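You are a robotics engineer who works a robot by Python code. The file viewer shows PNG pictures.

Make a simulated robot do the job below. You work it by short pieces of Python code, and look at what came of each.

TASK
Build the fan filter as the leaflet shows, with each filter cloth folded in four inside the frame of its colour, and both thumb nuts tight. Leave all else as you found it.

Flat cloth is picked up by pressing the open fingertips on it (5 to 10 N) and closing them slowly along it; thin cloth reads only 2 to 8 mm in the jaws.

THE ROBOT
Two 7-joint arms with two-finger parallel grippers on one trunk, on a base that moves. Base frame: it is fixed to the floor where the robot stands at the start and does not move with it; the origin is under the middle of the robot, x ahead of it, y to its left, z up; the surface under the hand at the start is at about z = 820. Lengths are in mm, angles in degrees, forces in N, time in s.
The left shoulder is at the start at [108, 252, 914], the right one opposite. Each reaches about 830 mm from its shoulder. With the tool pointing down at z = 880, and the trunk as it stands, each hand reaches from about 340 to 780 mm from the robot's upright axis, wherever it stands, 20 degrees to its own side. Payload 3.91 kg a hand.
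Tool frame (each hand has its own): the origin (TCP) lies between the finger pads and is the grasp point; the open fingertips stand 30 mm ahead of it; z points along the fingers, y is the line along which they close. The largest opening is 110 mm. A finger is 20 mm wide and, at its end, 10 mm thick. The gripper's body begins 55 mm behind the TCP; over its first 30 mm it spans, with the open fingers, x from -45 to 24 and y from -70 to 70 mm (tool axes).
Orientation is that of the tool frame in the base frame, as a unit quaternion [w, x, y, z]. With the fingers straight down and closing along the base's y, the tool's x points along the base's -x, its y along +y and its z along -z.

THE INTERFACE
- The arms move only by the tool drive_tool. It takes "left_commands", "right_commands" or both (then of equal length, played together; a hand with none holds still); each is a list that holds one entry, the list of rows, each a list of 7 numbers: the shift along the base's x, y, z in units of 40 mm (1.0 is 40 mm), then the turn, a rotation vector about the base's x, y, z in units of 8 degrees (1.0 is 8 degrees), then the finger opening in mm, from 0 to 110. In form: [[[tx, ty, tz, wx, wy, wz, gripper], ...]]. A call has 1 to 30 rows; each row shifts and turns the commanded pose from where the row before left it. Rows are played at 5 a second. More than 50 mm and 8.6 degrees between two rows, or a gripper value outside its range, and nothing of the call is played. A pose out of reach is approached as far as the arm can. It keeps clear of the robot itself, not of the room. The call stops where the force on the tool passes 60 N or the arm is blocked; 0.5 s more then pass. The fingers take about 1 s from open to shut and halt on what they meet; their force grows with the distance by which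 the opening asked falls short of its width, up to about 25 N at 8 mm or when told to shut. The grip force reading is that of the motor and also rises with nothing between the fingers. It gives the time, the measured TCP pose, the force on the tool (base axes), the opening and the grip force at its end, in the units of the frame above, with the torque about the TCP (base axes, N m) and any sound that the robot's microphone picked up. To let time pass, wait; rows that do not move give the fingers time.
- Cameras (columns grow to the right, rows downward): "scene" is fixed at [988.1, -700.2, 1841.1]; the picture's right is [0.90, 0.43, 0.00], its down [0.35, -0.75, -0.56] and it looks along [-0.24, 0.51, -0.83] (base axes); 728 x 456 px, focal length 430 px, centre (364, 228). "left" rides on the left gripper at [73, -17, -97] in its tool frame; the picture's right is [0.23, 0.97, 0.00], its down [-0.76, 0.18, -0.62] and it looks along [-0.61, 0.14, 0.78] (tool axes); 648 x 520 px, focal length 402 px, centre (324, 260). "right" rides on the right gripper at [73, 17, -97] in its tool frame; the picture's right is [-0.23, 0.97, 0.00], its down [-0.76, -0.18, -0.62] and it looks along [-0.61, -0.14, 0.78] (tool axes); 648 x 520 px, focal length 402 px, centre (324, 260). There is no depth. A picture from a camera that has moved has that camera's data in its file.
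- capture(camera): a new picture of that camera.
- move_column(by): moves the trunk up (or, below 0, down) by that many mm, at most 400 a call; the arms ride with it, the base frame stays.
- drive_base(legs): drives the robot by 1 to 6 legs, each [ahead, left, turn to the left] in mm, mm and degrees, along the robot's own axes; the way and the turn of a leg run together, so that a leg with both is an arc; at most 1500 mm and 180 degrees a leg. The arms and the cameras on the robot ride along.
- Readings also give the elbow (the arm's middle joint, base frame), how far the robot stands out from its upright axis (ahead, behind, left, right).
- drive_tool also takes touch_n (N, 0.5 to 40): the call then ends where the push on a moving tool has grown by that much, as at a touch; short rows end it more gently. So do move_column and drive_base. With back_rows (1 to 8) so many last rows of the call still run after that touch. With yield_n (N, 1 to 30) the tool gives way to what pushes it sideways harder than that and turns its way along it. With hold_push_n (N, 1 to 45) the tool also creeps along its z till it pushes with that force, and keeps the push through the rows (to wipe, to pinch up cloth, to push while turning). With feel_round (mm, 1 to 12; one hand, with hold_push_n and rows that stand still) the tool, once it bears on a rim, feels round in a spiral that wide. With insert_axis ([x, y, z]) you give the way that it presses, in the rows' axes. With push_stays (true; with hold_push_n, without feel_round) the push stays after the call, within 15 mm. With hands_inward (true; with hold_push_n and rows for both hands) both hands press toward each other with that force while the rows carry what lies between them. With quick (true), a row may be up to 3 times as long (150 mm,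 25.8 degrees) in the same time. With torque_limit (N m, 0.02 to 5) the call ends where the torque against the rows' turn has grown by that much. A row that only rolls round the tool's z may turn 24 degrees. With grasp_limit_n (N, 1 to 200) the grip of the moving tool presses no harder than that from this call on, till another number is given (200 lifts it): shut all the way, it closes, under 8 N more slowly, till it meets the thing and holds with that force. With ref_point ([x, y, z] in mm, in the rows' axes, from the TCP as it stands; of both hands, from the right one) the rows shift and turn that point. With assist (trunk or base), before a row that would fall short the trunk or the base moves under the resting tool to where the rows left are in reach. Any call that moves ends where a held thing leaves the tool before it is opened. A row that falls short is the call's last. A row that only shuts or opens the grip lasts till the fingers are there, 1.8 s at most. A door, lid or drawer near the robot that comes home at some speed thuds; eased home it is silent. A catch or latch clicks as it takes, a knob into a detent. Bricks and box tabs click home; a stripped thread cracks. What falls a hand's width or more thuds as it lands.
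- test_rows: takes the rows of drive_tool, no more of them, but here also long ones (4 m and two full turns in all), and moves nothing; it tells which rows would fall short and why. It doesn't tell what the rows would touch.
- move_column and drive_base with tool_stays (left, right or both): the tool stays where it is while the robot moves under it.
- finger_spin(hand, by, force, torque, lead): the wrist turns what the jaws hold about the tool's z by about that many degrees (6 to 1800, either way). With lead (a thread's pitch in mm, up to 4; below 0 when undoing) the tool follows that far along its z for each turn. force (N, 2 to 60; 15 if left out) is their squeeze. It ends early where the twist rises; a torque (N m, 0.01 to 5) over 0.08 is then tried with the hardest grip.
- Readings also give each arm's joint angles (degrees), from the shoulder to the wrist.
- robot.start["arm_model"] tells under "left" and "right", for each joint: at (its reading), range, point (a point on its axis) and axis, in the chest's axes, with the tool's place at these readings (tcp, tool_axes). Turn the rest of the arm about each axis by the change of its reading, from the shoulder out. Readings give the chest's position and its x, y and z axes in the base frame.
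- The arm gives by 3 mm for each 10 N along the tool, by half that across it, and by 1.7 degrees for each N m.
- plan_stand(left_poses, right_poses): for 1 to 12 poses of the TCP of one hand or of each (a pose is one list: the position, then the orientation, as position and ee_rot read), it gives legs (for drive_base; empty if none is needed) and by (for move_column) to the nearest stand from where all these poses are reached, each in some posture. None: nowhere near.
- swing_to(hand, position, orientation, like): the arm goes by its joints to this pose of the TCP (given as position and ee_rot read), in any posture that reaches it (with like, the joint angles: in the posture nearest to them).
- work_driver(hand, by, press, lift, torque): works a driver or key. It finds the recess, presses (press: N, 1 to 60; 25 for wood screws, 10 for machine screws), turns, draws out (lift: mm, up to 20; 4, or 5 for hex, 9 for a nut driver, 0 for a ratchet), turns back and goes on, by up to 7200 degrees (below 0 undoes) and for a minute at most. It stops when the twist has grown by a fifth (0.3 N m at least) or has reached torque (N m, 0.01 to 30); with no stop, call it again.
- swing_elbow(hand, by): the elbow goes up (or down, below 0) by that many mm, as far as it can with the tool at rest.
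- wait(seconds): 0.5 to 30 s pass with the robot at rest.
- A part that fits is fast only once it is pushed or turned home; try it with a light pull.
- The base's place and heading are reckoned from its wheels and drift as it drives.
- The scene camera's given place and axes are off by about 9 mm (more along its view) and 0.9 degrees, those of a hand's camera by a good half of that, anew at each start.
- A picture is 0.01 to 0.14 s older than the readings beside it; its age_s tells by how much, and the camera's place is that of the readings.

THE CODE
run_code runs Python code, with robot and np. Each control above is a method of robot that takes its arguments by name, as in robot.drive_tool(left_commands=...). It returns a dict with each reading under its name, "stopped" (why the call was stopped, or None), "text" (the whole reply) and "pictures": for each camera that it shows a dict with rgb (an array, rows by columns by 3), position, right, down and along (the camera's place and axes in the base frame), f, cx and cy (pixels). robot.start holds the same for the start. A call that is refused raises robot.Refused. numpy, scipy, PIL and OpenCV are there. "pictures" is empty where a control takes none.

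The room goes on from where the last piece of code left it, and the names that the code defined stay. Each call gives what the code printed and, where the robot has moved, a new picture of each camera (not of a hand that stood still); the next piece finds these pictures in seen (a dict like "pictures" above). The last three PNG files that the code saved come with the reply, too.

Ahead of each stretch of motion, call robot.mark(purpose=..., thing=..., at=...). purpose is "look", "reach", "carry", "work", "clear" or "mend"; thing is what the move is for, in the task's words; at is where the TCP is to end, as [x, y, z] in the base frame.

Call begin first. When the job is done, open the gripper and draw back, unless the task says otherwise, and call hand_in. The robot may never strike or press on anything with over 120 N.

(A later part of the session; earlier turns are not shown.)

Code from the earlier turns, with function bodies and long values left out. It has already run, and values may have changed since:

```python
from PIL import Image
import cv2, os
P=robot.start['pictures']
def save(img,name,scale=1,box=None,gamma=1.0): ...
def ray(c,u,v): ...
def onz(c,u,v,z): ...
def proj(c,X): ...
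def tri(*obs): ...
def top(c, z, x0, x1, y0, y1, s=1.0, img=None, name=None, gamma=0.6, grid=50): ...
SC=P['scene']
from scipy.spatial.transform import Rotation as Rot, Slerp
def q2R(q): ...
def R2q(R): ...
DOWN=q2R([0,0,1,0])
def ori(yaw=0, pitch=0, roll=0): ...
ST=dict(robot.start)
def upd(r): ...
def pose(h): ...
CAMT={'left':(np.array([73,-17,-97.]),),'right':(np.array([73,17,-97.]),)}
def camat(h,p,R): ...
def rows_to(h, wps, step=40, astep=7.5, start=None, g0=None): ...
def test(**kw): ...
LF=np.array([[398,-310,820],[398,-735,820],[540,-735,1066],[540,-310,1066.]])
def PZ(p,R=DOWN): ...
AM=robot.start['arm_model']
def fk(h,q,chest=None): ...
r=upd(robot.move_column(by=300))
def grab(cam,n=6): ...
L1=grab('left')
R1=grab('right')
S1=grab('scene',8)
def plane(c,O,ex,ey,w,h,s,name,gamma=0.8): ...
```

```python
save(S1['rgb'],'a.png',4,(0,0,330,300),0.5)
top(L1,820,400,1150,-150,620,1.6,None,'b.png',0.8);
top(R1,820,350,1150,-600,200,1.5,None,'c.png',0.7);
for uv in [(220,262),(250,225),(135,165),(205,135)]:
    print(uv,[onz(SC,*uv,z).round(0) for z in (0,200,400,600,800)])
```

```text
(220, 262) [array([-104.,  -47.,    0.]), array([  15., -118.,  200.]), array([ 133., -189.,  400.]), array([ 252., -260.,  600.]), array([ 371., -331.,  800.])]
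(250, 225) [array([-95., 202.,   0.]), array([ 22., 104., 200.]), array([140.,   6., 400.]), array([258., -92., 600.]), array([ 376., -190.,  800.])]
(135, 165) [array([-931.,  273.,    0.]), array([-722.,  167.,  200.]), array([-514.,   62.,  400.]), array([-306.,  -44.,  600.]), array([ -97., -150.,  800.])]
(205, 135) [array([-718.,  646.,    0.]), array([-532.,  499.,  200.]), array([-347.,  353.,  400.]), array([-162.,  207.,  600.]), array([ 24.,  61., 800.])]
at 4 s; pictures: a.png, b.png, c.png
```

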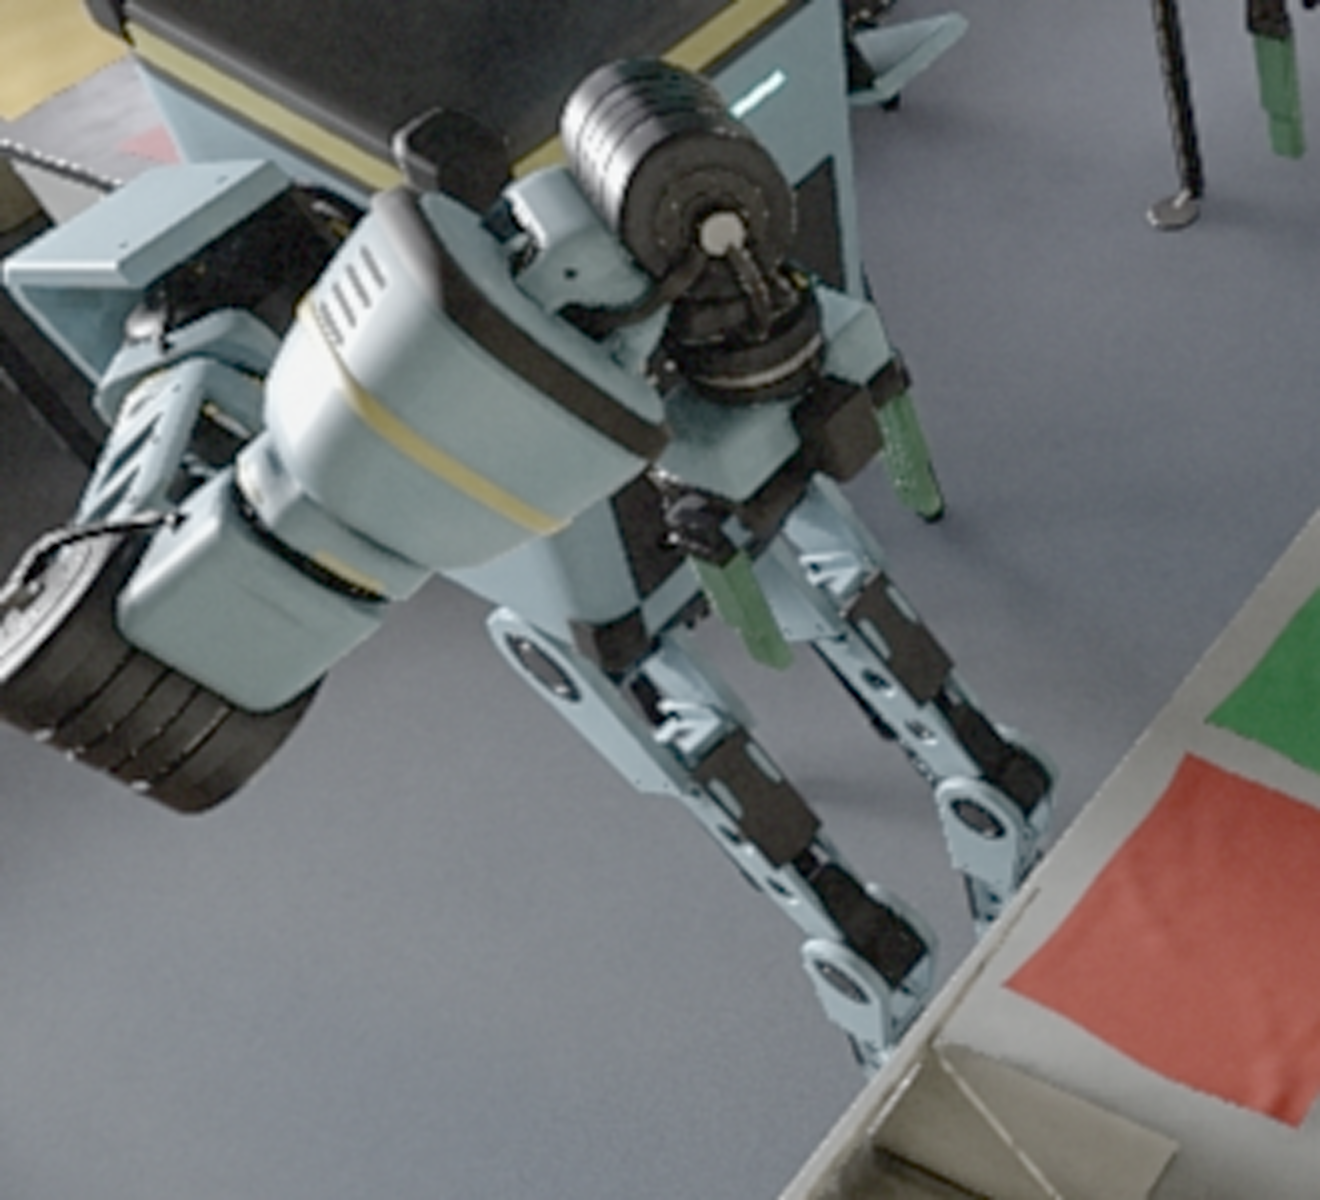

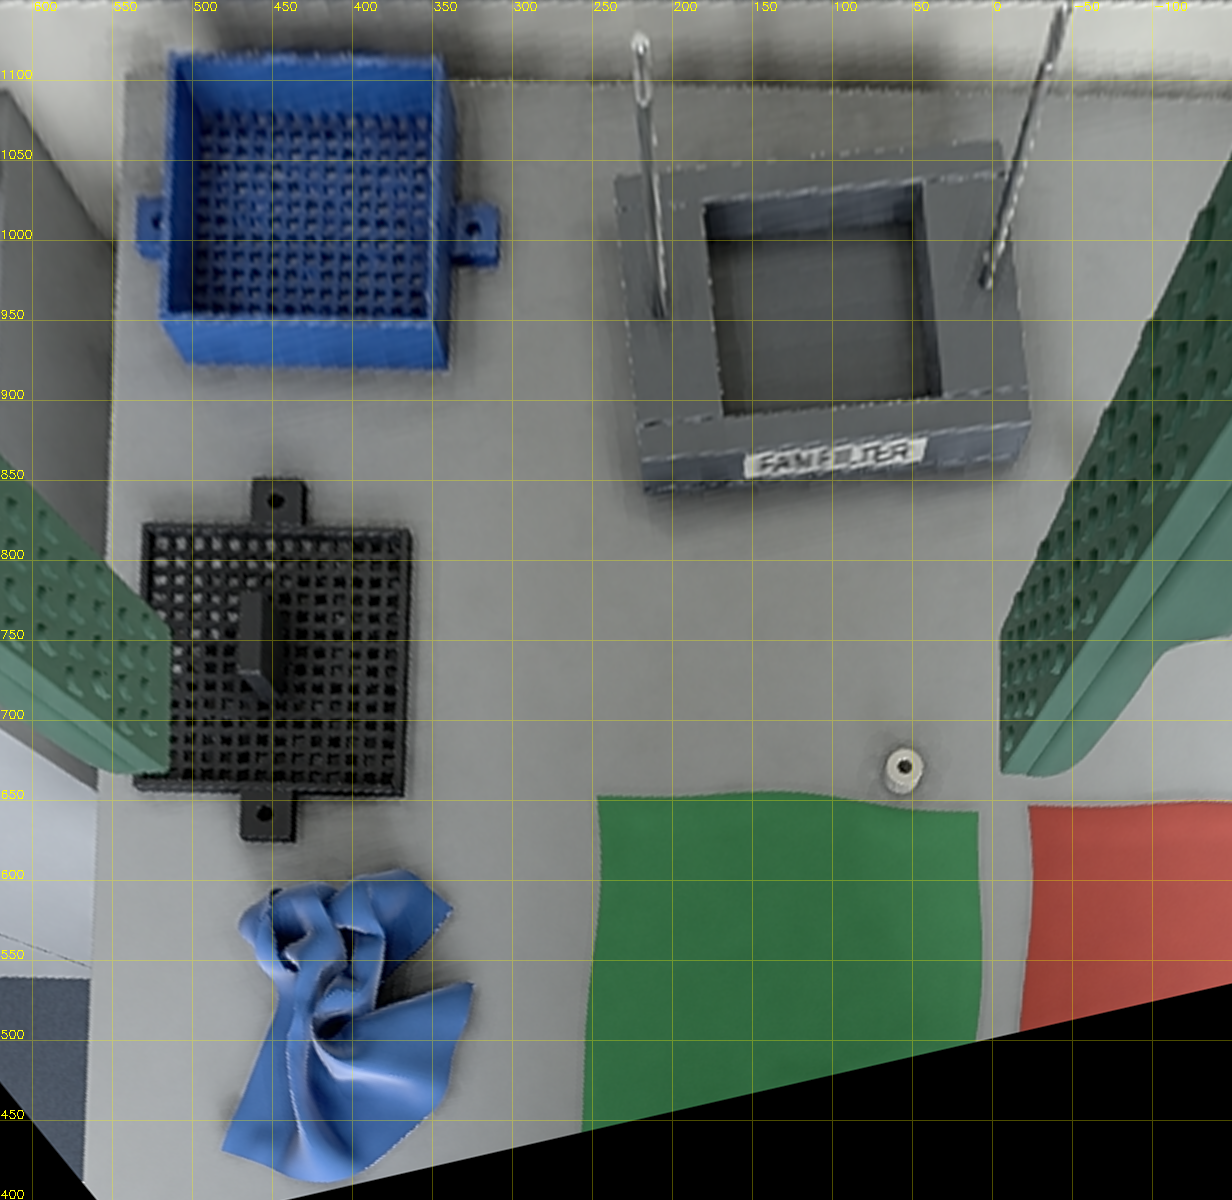

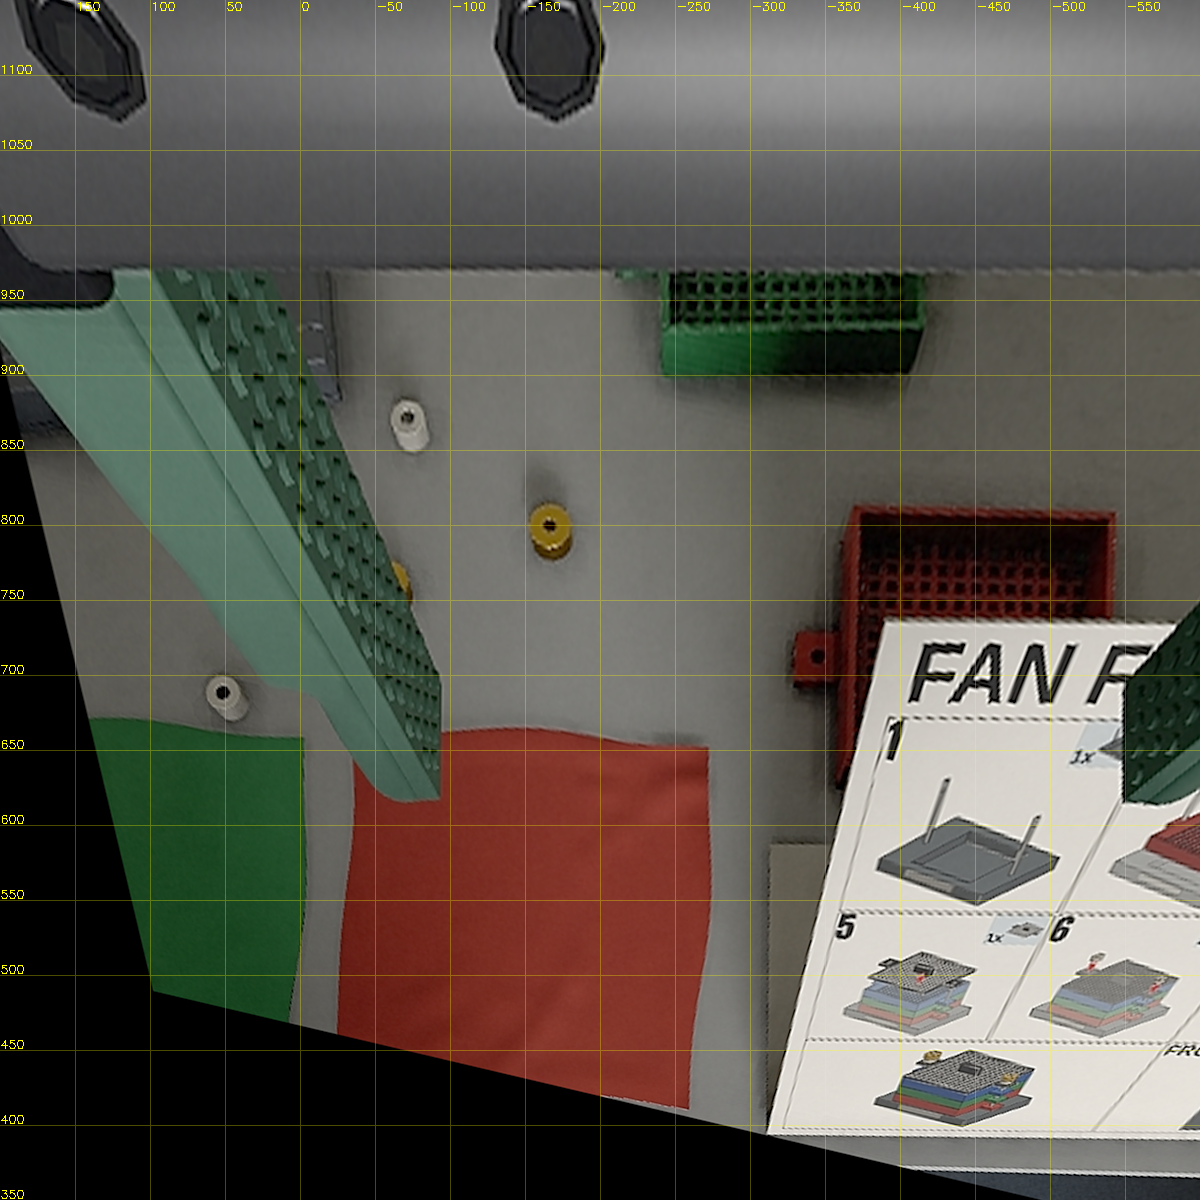

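```python
LOG=[]
for h,c in(('left',L1),('right',R1)):
    p,R=pose(h)
    tips=np.array([[sx*10,sy*55,z] for z in (30,-20) for sy in(-1,1) for sx in(1,-1)],float)
    uv=proj(c,R.apply(tips)+p);print(h,uv.round(1).tolist())
    im=(255*(c['rgb']/255)**0.6).astype(np.uint8);im=cv2.resize(im,None,fx=2.5,fy=2.5,interpolation=cv2.INTER_CUBIC)
    for u,v in uv: cv2.circle(im,(int((u+.5)*2.5),int((v+.5)*2.5)),3,(255,0,0),-1)
    Image.fromarray(im[250:1100]).save(h+'.png')
def l1(u,v): return (L1,647-(60+u/3)+0.33,519-(120+v/3)+0.33)
def sc(u,v): return (SC,330+u/4-0.37,70+v/4-0.37)
print('studL top',tri(l1(940,118),sc(667,350)))
print('studL bot',tri(l1(922,285),sc(630,458)))
print('studR top',tri(l1(1320,155),sc(609,567)))
print('studR bot',tri(l1(1251,318),sc(575,668)))
print('blue near right top',tri(l1(700,262),sc(878,412)))
print('grille hole',tri(l1(338,640),sc(368,177)),tri(l1(494,357),sc(591,243)))
for uv in [(157,162),(210,243),(232,238),(205,40),(212,75)]:
    d=ray(SC,*uv);print(uv,[(SC['position']+d*(y-SC['position'][1])/d[1]).round(0) for y in(-120,-60,0,100,150)])
```

```text
left [[169.2, 144.4], [169.6, 197.0], [479.1, 210.4], [455.7, 252.7], [103.3, 231.1], [111.5, 293.3], [535.4, 308.5], [498.7, 354.8]]
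right [[172.4, 210.2], [195.4, 252.4], [481.9, 144.5], [481.3, 196.9], [117.5, 308.2], [153.6, 354.3], [548.7, 231.4], [540.0, 293.2]]
studL top (array([958.52786166, 213.44696584, 955.41396256]), [array([2.7, 4.9]), array([-2.5,  2.3])])
studL bot (array([956.56675511, 214.72030658, 833.10174806]), [array([3.6, 6.4]), array([-3.8,  2.9])])
studR top (array([974.26948965,  12.60430605, 955.50306145]), [array([3.2, 5.6]), array([-3.4,  2.3])])
studR bot (array([973.94078048,  14.42940761, 833.10570387]), [array([4. , 6.6]), array([-4.5,  2.5])])
blue near right top (array([1112.29987145,  427.17934066,  705.44249761]), [array([ 9.6, 19.3]), array([-12.7,  10.1])])
grille hole (array([655.72414087, 472.21231188, 798.77307987]), [array([2.3, 3.9]), array([-1.6,  1.4])]) (array([860.55909299, 466.89413168, 802.01844063]), [array([3. , 4.7]), array([-2.2,  2.2])])
(157, 162) [array([ -22., -120.,  820.]), array([-126.,  -60.,  714.]), array([-231.,    0.,  608.]), array([-405.,  100.,  432.]), array([-492.,  150.,  344.])]
(210, 243) [array([  22., -120.,  363.]), array([-78., -60., 211.]), array([-178.,    0.,   58.]), array([-345.,  100., -197.]), array([-428.,  150., -324.])]
(232, 238) [array([ 171., -120.,  498.]), array([ 86., -60., 360.]), array([  2.,   0., 221.]), array([-139.,  100.,  -11.]), array([-210.,  150., -126.])]
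(205, 40) [array([ 365., -120., 1347.]), array([ 300.,  -60., 1295.]), array([ 236.,    0., 1244.]), array([ 128.,  100., 1159.]), array([  74.,  150., 1116.])]
(212, 75) [array([ 351., -120., 1261.]), array([ 285.,  -60., 1201.]), array([ 220.,    0., 1141.]), array([ 110.,  100., 1042.]), array([ 55., 150., 992.])]
at 4 s; pictures: left.png, right.png
```

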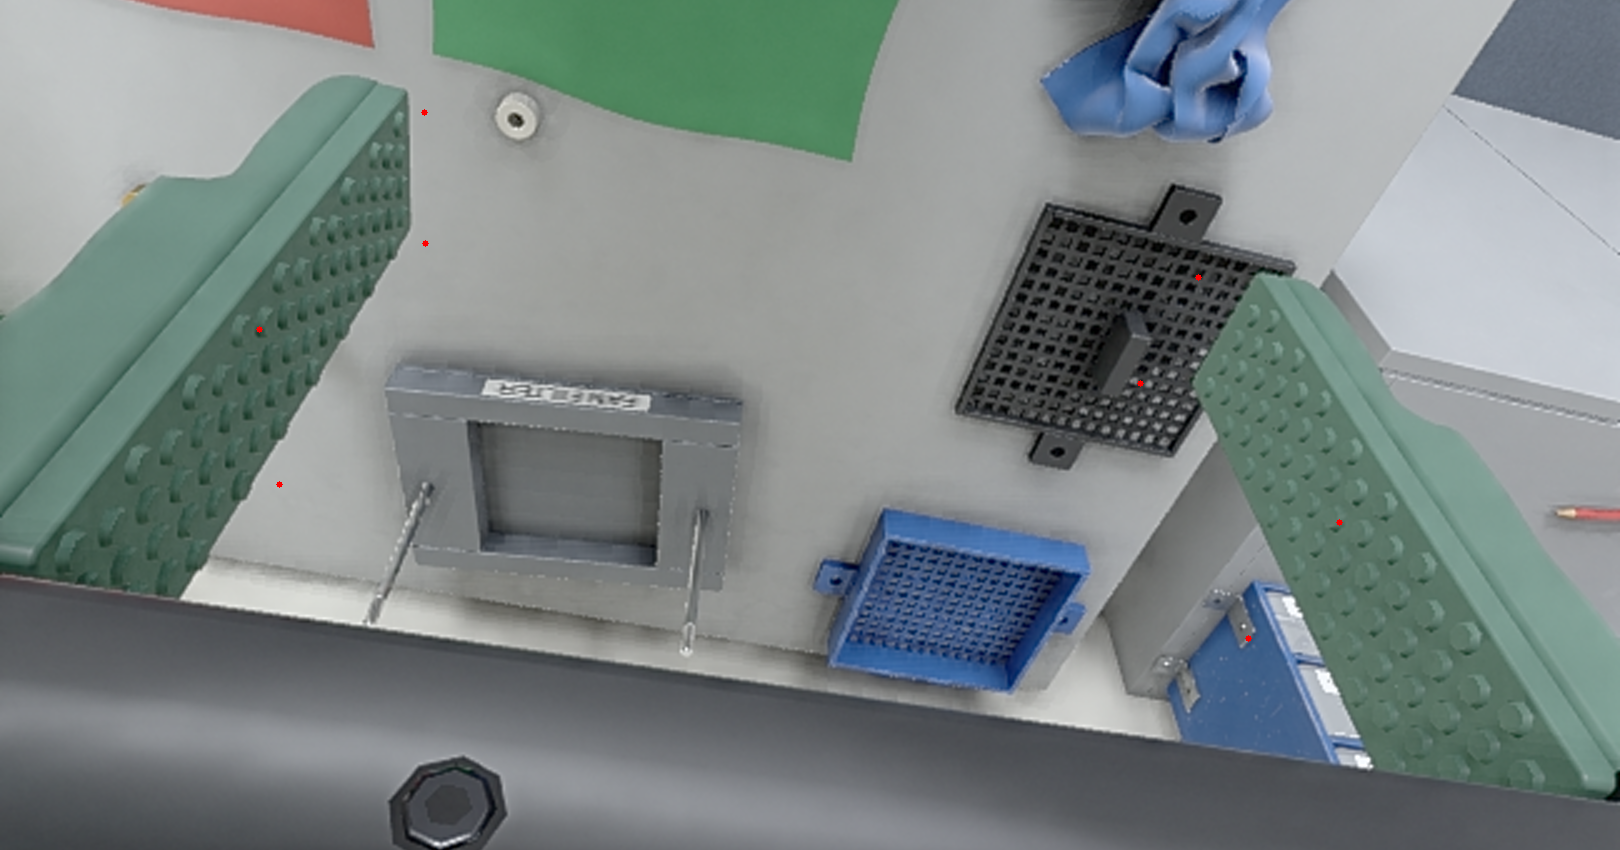

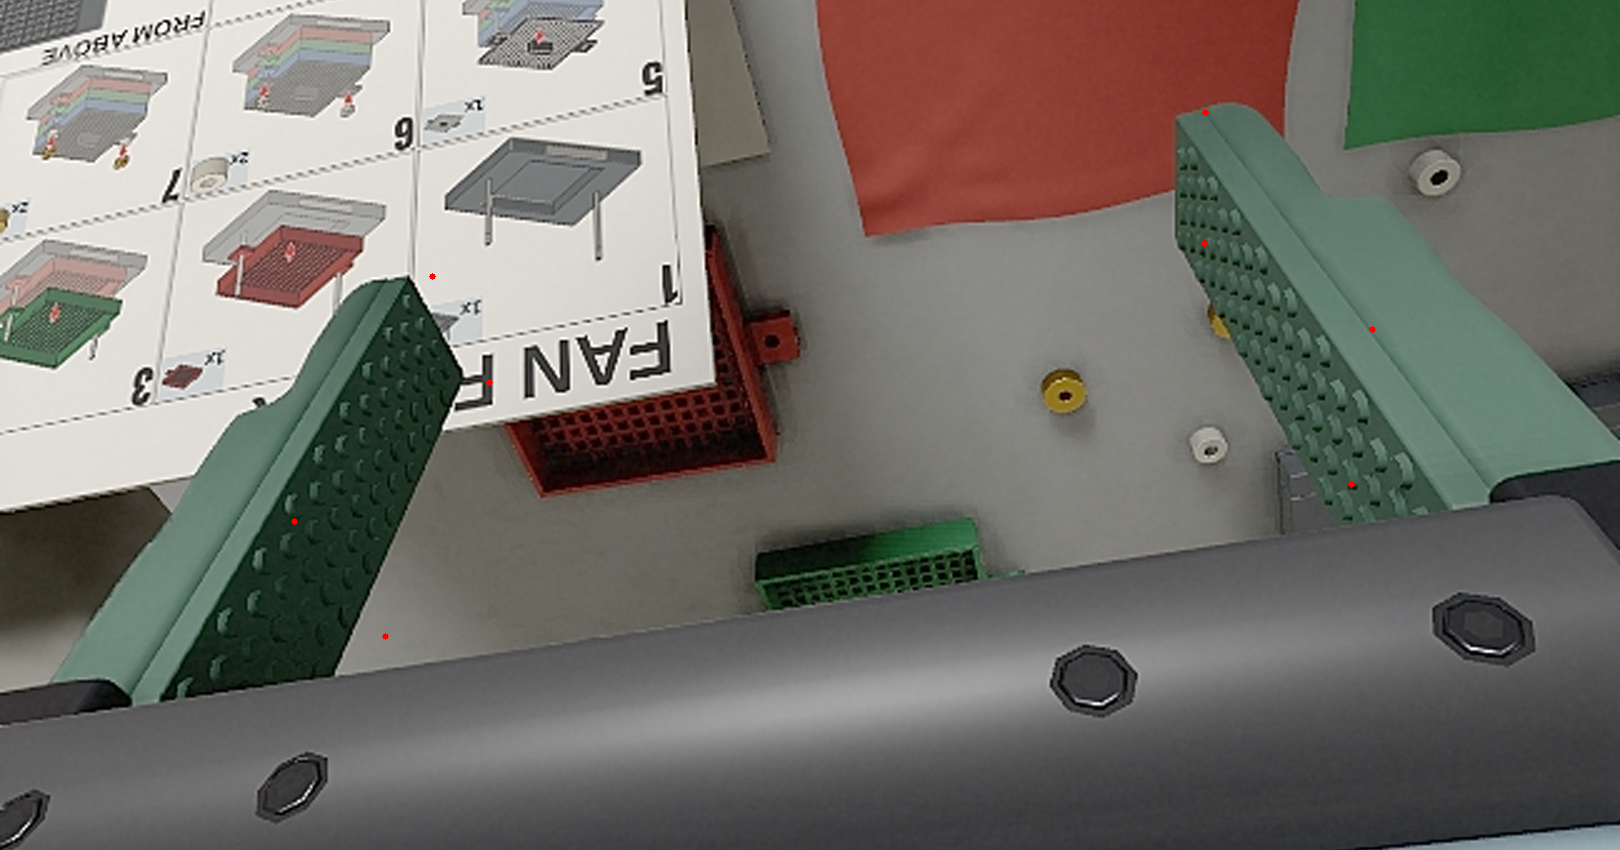

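```python
def tiles(items,name,r=12,s=12,cols=5,gamma=0.6):
    T=[]
    for it in items:
        c,u,v=it[:3];u0=int(round(u))-r;v0=int(round(v))-r
        im=np.pad(np.asarray(c['rgb'],np.float32),((60,60),(60,60),(0,0)))[v0+60:v0+60+2*r+1,u0+60:u0+60+2*r+1]
        im=(255*(im/max(im.max(),1))**gamma).astype(np.uint8)
        im=cv2.resize(im,None,fx=s,fy=s,interpolation=cv2.INTER_CUBIC)
        x=int((u-u0+.5)*s);y=int((v-v0+.5)*s)
        cv2.drawMarker(im,(x,y),(255,0,255),cv2.MARKER_CROSS,9,1)
        cv2.putText(im,'%s %.1f,%.1f'%(it[3] if len(it)>3 else '',u,v),(2,12),0,0.42,(255,255,0),1)
        T.append(np.pad(im,((2,2),(2,2),(0,0))))
    while len(T)%cols: T.append(np.zeros_like(T[0]))
    Image.fromarray(np.vstack([np.hstack(T[i:i+cols]) for i in range(0,len(T),cols)])).save(name)
L0=P['left'];R0=P['right']
tips={'left':[(162.5,135.5),(163.7,192),(503.5,209.5),(477.5,253)],'right':[(163,210.3),(184.2,251),(470,146),(470,197.5)]}
tiles([(L1,*t) for t in tips['left']]+[(R1,*t) for t in tips['right']]+[(L0,*t) for t in tips['left']]+[(R0,*t) for t in tips['right']],'a.png',cols=4)
S1['position']=SC['position']
OBS={
 'gFL':[('L1',340.5,163.5),('L0',348.5,316.5),('S1',402.8,155.4)],
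 'gFR':[('L1',173,121.5),('R1',538,158.5),('S1',369.8,207)],
 'gNL':[('L0',490.5,11),('S1',338.8,132.8)],
 'rFL':[('L1',149,118.5),('S1',365.4,217.2)],
 'rFR':[('R1',345,194.5),('S1',324.3,281.5)],
 'rNR':[('R1',315,4.5),('R0',304.5,78),('S1',251,246.4)],
 'sp1':[('L1',205.8,147.7),('L0',119.5,300.5),('R1',575,170.5),('S1',383.3,197)],
 'sp2':[('R1',483.7,278),('S1',426,249.7)],
 'nut2':[('R1',425.7,257.8),('S1',388.4,268)],
 'rhole':[('R1',308.5,236),('S1',330.3,312.7)],
 'gh1':[('L1',474.5,186),('S1',421.6,114)],
 'gh2':[('L1',422.5,280.3),('S1',477.3,130.4)],
 'bh1':[('L1',333.8,331.7),('S1',520,171.5)],
 'lf':[('R1',265,1.5),('R0',198.5,71.5)],
 'lfb':[('R1',306.5,161.5),('R0',295.5,318.5),('S1',294.7,286)],
}
V={'L0':L0,'R0':R0,'L1':L1,'R1':R1,'S1':S1}
it=[(V[n],u,v,k+n) for k,o in OBS.items() for n,u,v in o]
tiles(it[:20],'b.png',r=10,s=12);tiles(it[20:],'c.png',r=10,s=12)
```

```text
at 4 s; pictures: a.png, b.png, c.png
```

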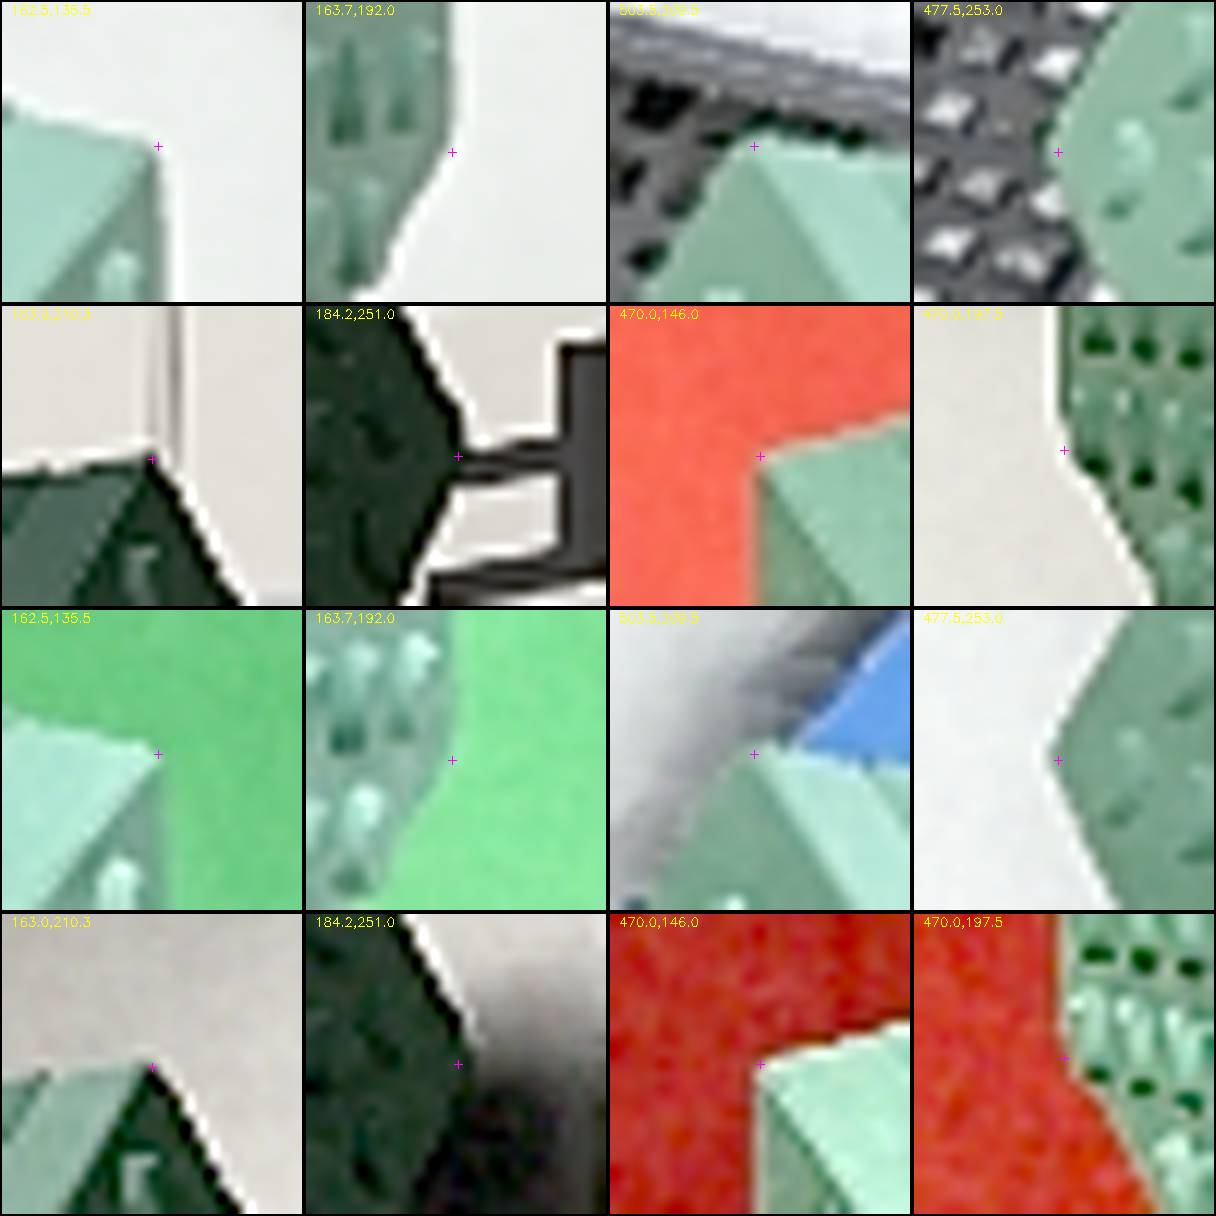

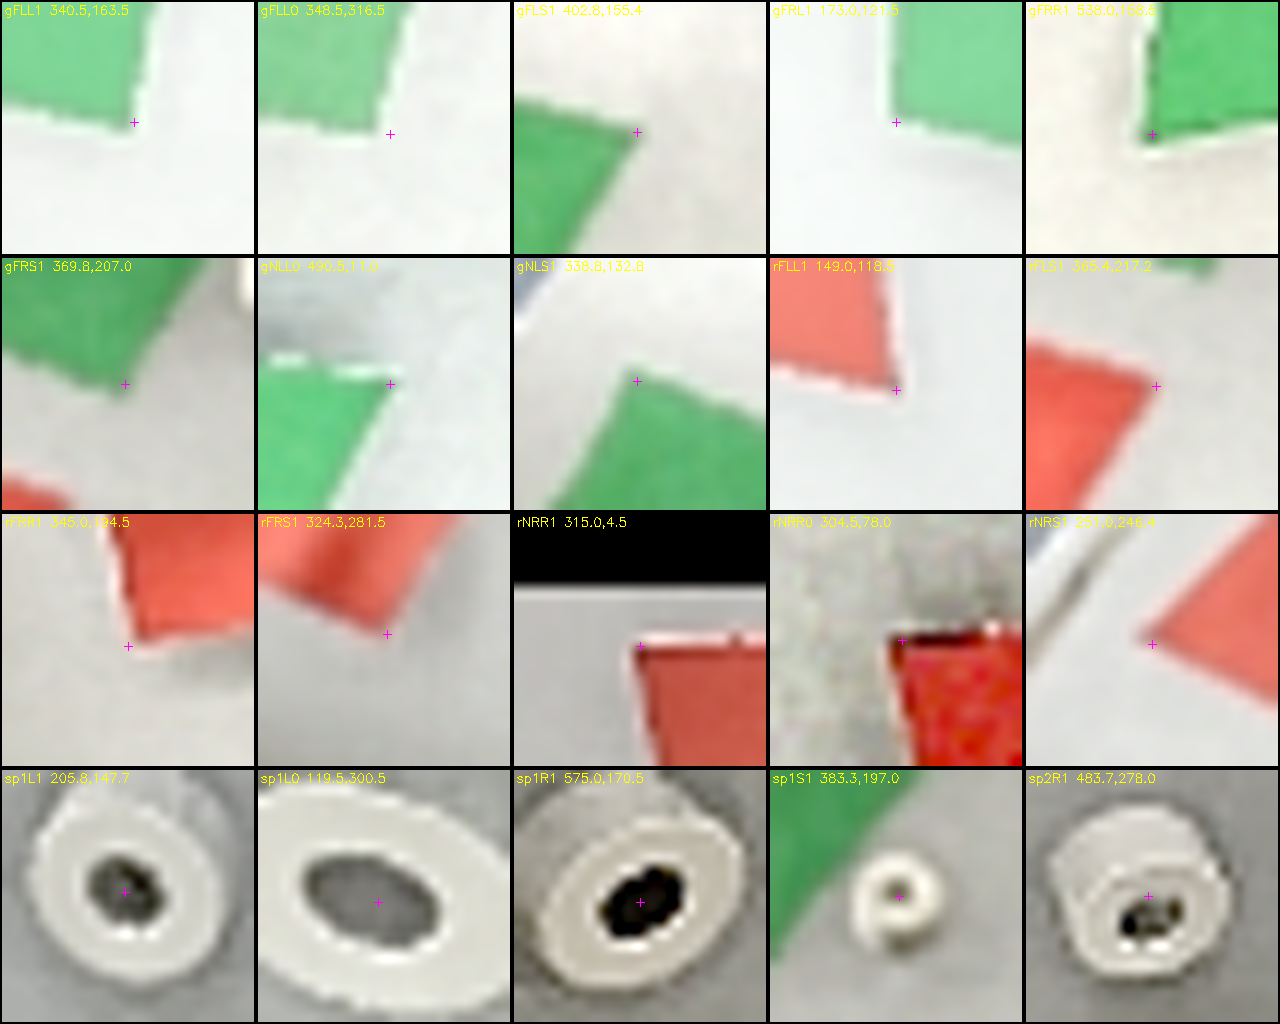

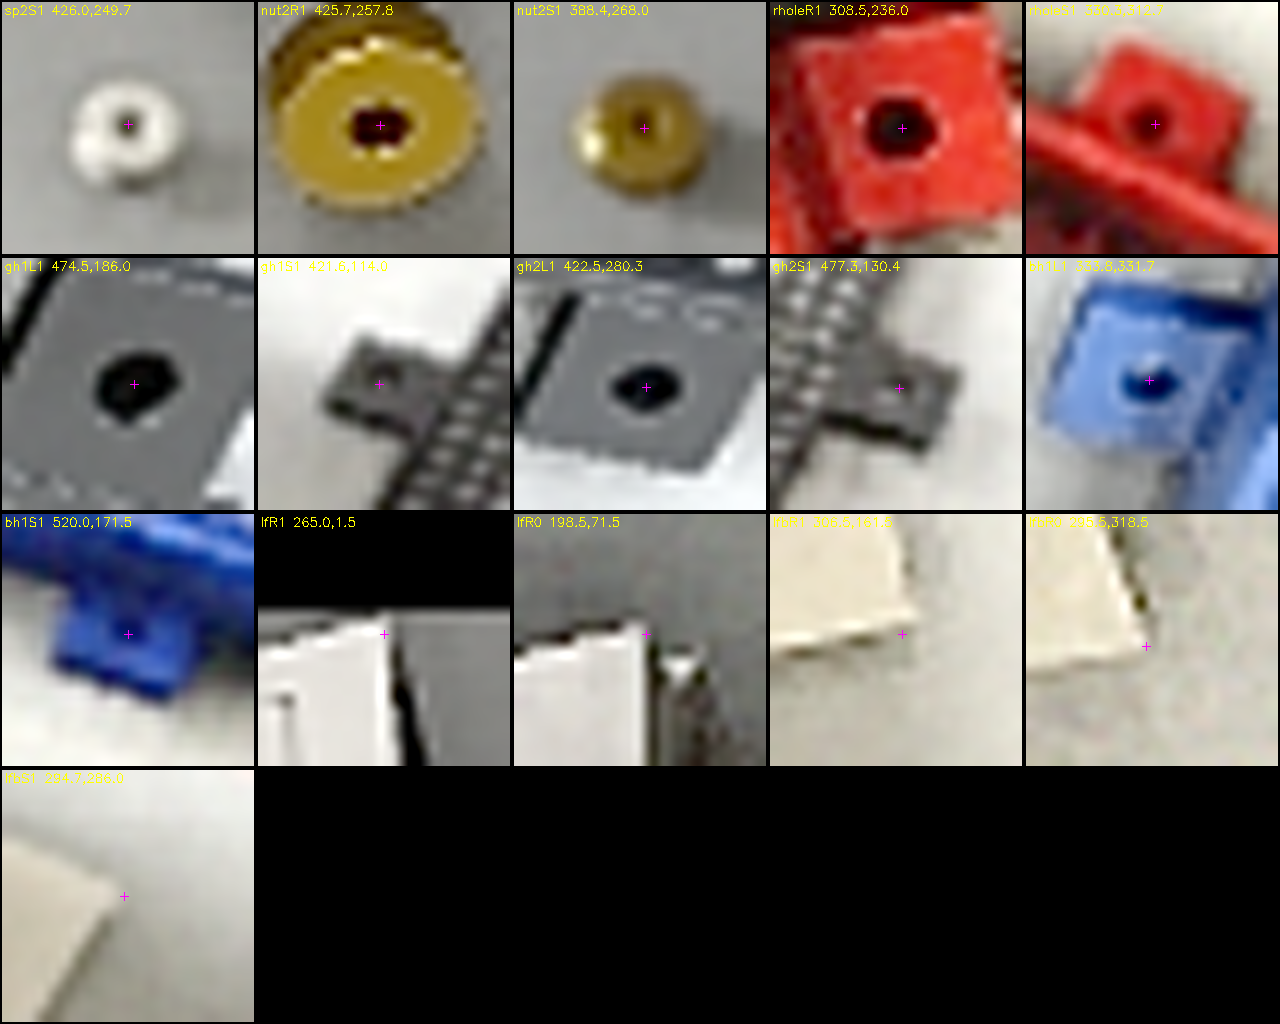

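```python
from scipy.optimize import least_squares
def ray(c,u,v):
    d=np.array(c['along'])+np.array(c['right'])*(u+.5-c['cx'])/c['f']+np.array(c['down'])*(v+.5-c['cy'])/c['f']
    return d/np.linalg.norm(d)
def proj(c,X):
    X=np.asarray(X,float)-np.array(c['position'])
    z=X@np.array(c['along'])
    return np.stack([c['cx']-.5+c['f']*(X@np.array(c['right']))/z,c['cy']-.5+c['f']*(X@np.array(c['down']))/z],-1)
def camR(c):
    M=np.stack([c['right'],c['down'],c['along']],1);u,s,vt=np.linalg.svd(M);return u@vt
def adj(c,d):
    # d: shift (mm) and turn (deg) in the camera's own axes
    M=camR(c);o=dict(c);o['position']=np.array(c['position'])+M@d[:3]
    M2=M@Rot.from_rotvec(np.radians(d[3:6])).as_matrix()
    o['right'],o['down'],o['along']=M2[:,0],M2[:,1],M2[:,2];return o
def wadj(c,d):
    o=dict(c);Rm=Rot.from_rotvec(np.radians(d[3:6])).as_matrix();o['position']=np.array(c['position'])+d[:3]
    for k in('right','down','along'): o[k]=Rm@np.array(c[k])
    return o
# mount in tool axes: mean of both views
for h,c0,c1 in(('left',L0,L1),('right',R0,R1)):
    p,R=pose(h);m1={k:(R.inv().apply(np.array(c1[k])-(p if k=='position' else 0))) for k in ('position','right','down','along')}
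    print(h,m1)
    CAMT[h]={k:(CAMT[h][k]+m1[k])/2 for k in m1}
OBS={
 'gFL':[('L1',340.2,164.2),('L0',347.3,316.5),('S1',402.9,155.3)],
 'gFR':[('L1',172.8,121.3),('R1',537.5,159.3),('S1',369.5,208)],
 'gNL':[('L0',490.6,10.6),('S1',338.5,131.9)],
 'rFL':[('L1',149.2,118.5),('S1',365.4,216.7)],
 'rFR':[('R1',345.8,194.3),('S1',324.0,281.8)],
 'rNR':[('R1',314.4,4.5),('R0',303.4,77.6),('S1',249.9,245.8)],
 'sp1':[('L1',205.8,147.5),('L0',118.9,300.3),('R1',575.2,170.5),('S1',383.2,196.6)],
 'sp2':[('R1',484,279.6),('S1',426,249.7)],
 'nut2':[('R1',425.6,258),('S1',388.2,267.8)],
 'rhole':[('R1',308.3,236),('S1',330.0,312.6)],
 'gh1':[('L1',474.6,186.1),('S1',422.3,113.4)],
 'gh2':[('L1',422.5,280.4),('S1',477.6,130.1)],
 'bh1':[('L1',333.9,331.9),('S1',520,171.2)],
 'lf':[('R1',265,0.4),('R0',198.4,70.6)],
 'lfb':[('R1',307.6,160.5),('R0',295.9,318.3),('S1',294.5,285.8)],
 'stL':[('L1',274.3,360),('S1',496.4,157.1)],
 'stLb':[('L1',280,304.3),('S1',487.1,184.1)],
 'stRb':[('L1',170.3,293.3),('S1',473.4,236.6)],
}
TIPS={'left':[((10,-55,30),162.3,135.5),((-10,-55,30),163.9,191.5),((10,55,30),503.2,209.0),((-10,55,30),476.6,253)],
      'right':[((10,-55,30),163,209.7),((-10,-55,30),185.5,251),((10,55,30),469.6,146),((-10,55,30),469.8,197.8)]}
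VC={'L0':'left','L1':'left','R0':'right','R1':'right','S1':'scene'}
ZP={k:(821.5,1.5) for k in('gFL','gFR','gNL','rFL','rNR')}
def BA(OBS,verbose=True,tipw=1.0):
    names=list(OBS);views=[v for v in V if VC[v]!='scene' and any(n==v for o in OBS.values() for n,_,_ in o)]
    X0=np.array([tri(*[(V[n],u,v) for n,u,v in OBS[k]])[0] for k in names])
    def un(x):
        return {'left':x[:6],'right':x[6:12],'scene':x[12:18]},x[18:22],dict(zip(views,x[22:22+6*len(views)].reshape(-1,6))),x[22+6*len(views):].reshape(-1,3)
    def cams(x):
        M,g,E,X=un(x);C={}
        for n in V:
            if VC[n]=='scene': C[n]=adj(V[n],M['scene'])
            elif n in E: C[n]=wadj(adj(V[n],M[VC[n]]),E[n])
        return C
    def res(x,show=False):
        M,g,E,X=un(x);C=cams(x);r=[]
        for k,Xk in zip(names,X):
            for n,u,v in OBS[k]:
                e=proj(C[n],Xk)-[u,v];r+=list(e/0.5)
                if show and np.abs(e).max()>1: print(k,n,e.round(1))
            if k in ZP: r.append((Xk[2]-ZP[k][0]-g[3])/ZP[k][1])
        for h in TIPS:
            c=adj(camat(h,np.zeros(3),Rot.identity()),M[h])
            for t,u,v in TIPS[h]:
                t=np.array(t,float)+[np.sign(t[0])*g[0],np.sign(t[1])*g[1],g[2]]
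                e=proj(c,t)-[u,v];r+=list(e/0.5*tipw)
                if show: print(h,t.round(1),e.round(1))
        r+=list(M['left']/[4,4,6,.5,.5,.5])+list(M['right']/[4,4,6,.5,.5,.5])+list(M['scene']/[8,8,14,.8,.8,.8])+list(g/[1,.7,.7,3])
        for n in views: r+=list(E[n]/V[n].get('sig',np.array([2,2,2,.25,.25,.25])))
        return np.array(r)
    x0=np.r_[np.zeros(22+6*len(views)),X0.ravel()]
    o=least_squares(res,x0,loss='soft_l1',f_scale=2.5);M,g,E,X=un(o.x)
    if verbose:
        res(o.x,True);print('cost',o.cost)
        for k in M: print(k,M[k].round(2))
        print(g.round(2));
        for n in E: print(n,E[n].round(2))
        for k,Xk in zip(names,X): print(k,Xk.round(1))
    return M,g,E,dict(zip(names,X)),cams(o.x)
MT,G,E,XP,CC=BA(OBS)
```

```text
left {'position': array([ 72.20883968, -17.58055127, -96.13359293]), 'right': array([2.27292190e-01, 9.73800219e-01, 5.03576350e-04]), 'down': array([-0.76237214,  0.1782188 , -0.62224214]), 'along': array([-0.60605212,  0.1410854 ,  0.78279796])}
right {'position': array([ 72.83386943,  16.66943065, -96.26773886]), 'right': array([-2.27352735e-01,  9.73865264e-01,  2.05469473e-04]), 'down': array([-0.76095418, -0.17757543, -0.62389165]), 'along': array([-0.60758846, -0.14206036,  0.78147692])}
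left [  9.9 -55.7  29.7] [ 0.2 -0.2]
left [ -9.9 -55.7  29.7] [0.  0.2]
left [ 9.9 55.7 29.7] [ 0.1 -0.2]
left [-9.9 55.7 29.7] [-0.3  0.2]
right [  9.9 -55.7  29.7] [-0.2  0.2]
right [ -9.9 -55.7  29.7] [0.1 0. ]
right [ 9.9 55.7 29.7] [0.  0.4]
right [-9.9 55.7 29.7] [ 0.  -0.7]
cost 24.327918835012497
left [-2.03 -3.18 10.65 -1.14 -0.47 -0.25]
right [ 4.07  1.05 -2.58  0.23 -0.09 -0.31]
scene [ 6.06 -3.28 17.08  0.17 -0.94  0.79]
[-0.15  0.74 -0.28 -3.07]
L0 [ 0.56 -0.89  0.46 -0.07 -0.09 -0.03]
R0 [-0.28  0.35 -0.92  0.04  0.06 -0.13]
L1 [-1.38 -0.72  2.2  -0.03 -0.15  0.09]
R1 [ 0.88  0.78 -0.16  0.12 -0.05 -0.08]
gFL [668.9 243.2 818.2]
gFR [659.6   5.  818.2]
gNL [428.7 255.1 818.1]
rFL [663.1 -26.7 818. ]
rFR [ 652.5 -266.6  820.6]
rNR [ 410.4 -254.4  819. ]
sp1 [682.6  52.9 828.7]
sp2 [862.  -68.2 829.3]
nut2 [ 791.3 -162.2  830.5]
rhole [ 708.9 -338.4  826.8]
gh1 [655.4 447.6 822.9]
gh2 [852.9 443.8 822.8]
bh1 [1025.1  321.5  824.1]
lf [ 393.7 -306.4  823.6]
lfb [ 588.  -308.2  820.7]
stL [950.1 203.8 967.4]
stLb [947.  202.1 849.7]
stRb [964.7   7.8 850.1]
at 4 s; pictures: none, as the robot has not moved
```

```python
TZ=817.
def cal(c,n): 
    o=adj(c,MT[n]);o['raw']=c;return o
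top(CC['S1'],TZ+1,350,1130,-620,600,1.2,None,'a.png',0.6);
top(CC['L1'],TZ+1,390,700,200,600,3,None,'b.png',0.8,grid=20);
def base_T(b):  # world->current frame, as if the robot stood at b
    cur=ST['robot x, y, heading']
    Rb=Rot.from_euler('z',b[2],degrees=True);Rc=Rot.from_euler('z',cur[2],degrees=True)
    D=Rc*Rb.inv()
    return lambda p,R:(D.apply(np.array(p,float)-[b[0],b[1],0])+[cur[0],cur[1],0],D*R)
def long_rows(h,wps,start=None):
    p,R=pose(h) if start is None else start;rows=[]
    for p1,R1_,g in wps:
        rows.append([*map(float,(np.array(p1)-p)/40),*map(float,(R1_*R.inv()).as_rotvec(degrees=True)/8),float(g)]);p,R=np.array(p1,float),R1_
    return rows
def test_at(b,**kw):
    T=base_T(b)
    return test(**{h:long_rows(h,[(*T(w[0],w[1]),w[2]) for w in wps]) for h,wps in kw.items()})
for b in [(100,0,0),(150,0,0),(150,0,-20),(150,50,-30),(120,-50,-20)]:
    print(b)
    test_at(b,left=[((635,-142,1000),ori(0),40),((635,-142,847),ori(0),40),((635,-142,990),ori(0),0),((635,-20,855),ori(0,0,-30),0)],
              right=[((440,-142,1000),ori(0),40),((440,-142,847),ori(0),40),((440,-142,990),ori(0),0),((440,-20,855),ori(0,0,-30),0)])
```

```text
(100, 0, 0)
left hand would fall short: row 1, 2, 3 (row 1: the arm would meet the robot's body; short by 34.0 mm and 0.0 degrees; another posture of the arm reaches the last pose; with assist the robot looks for a place from which the rows are in reach)
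(150, 0, 0)
left hand would fall short: row 2, 3 (row 2: the arm would meet the robot's body; short by 74.0 mm and 0.0 degrees; another posture of the arm reaches the last pose; with assist the robot looks for a place from which the rows are in reach)
(150, 0, -20)
every row is in reach
(150, 50, -30)
every row is in reach
(120, -50, -20)
right hand would fall short: row 4 (row 4: the arm would meet the robot's body; short by 55.0 mm and 9.0 degrees; no clear posture reaches the last pose from here; it does with the base 71.0 mm ahead and 71.0 to the left; it does with the tool turned by [14.0, 5.0, 0.0] degrees about the base axes; with assist the robot looks for a place from which the rows are in reach)
at 4 s; pictures: scene, a.png, b.png
```

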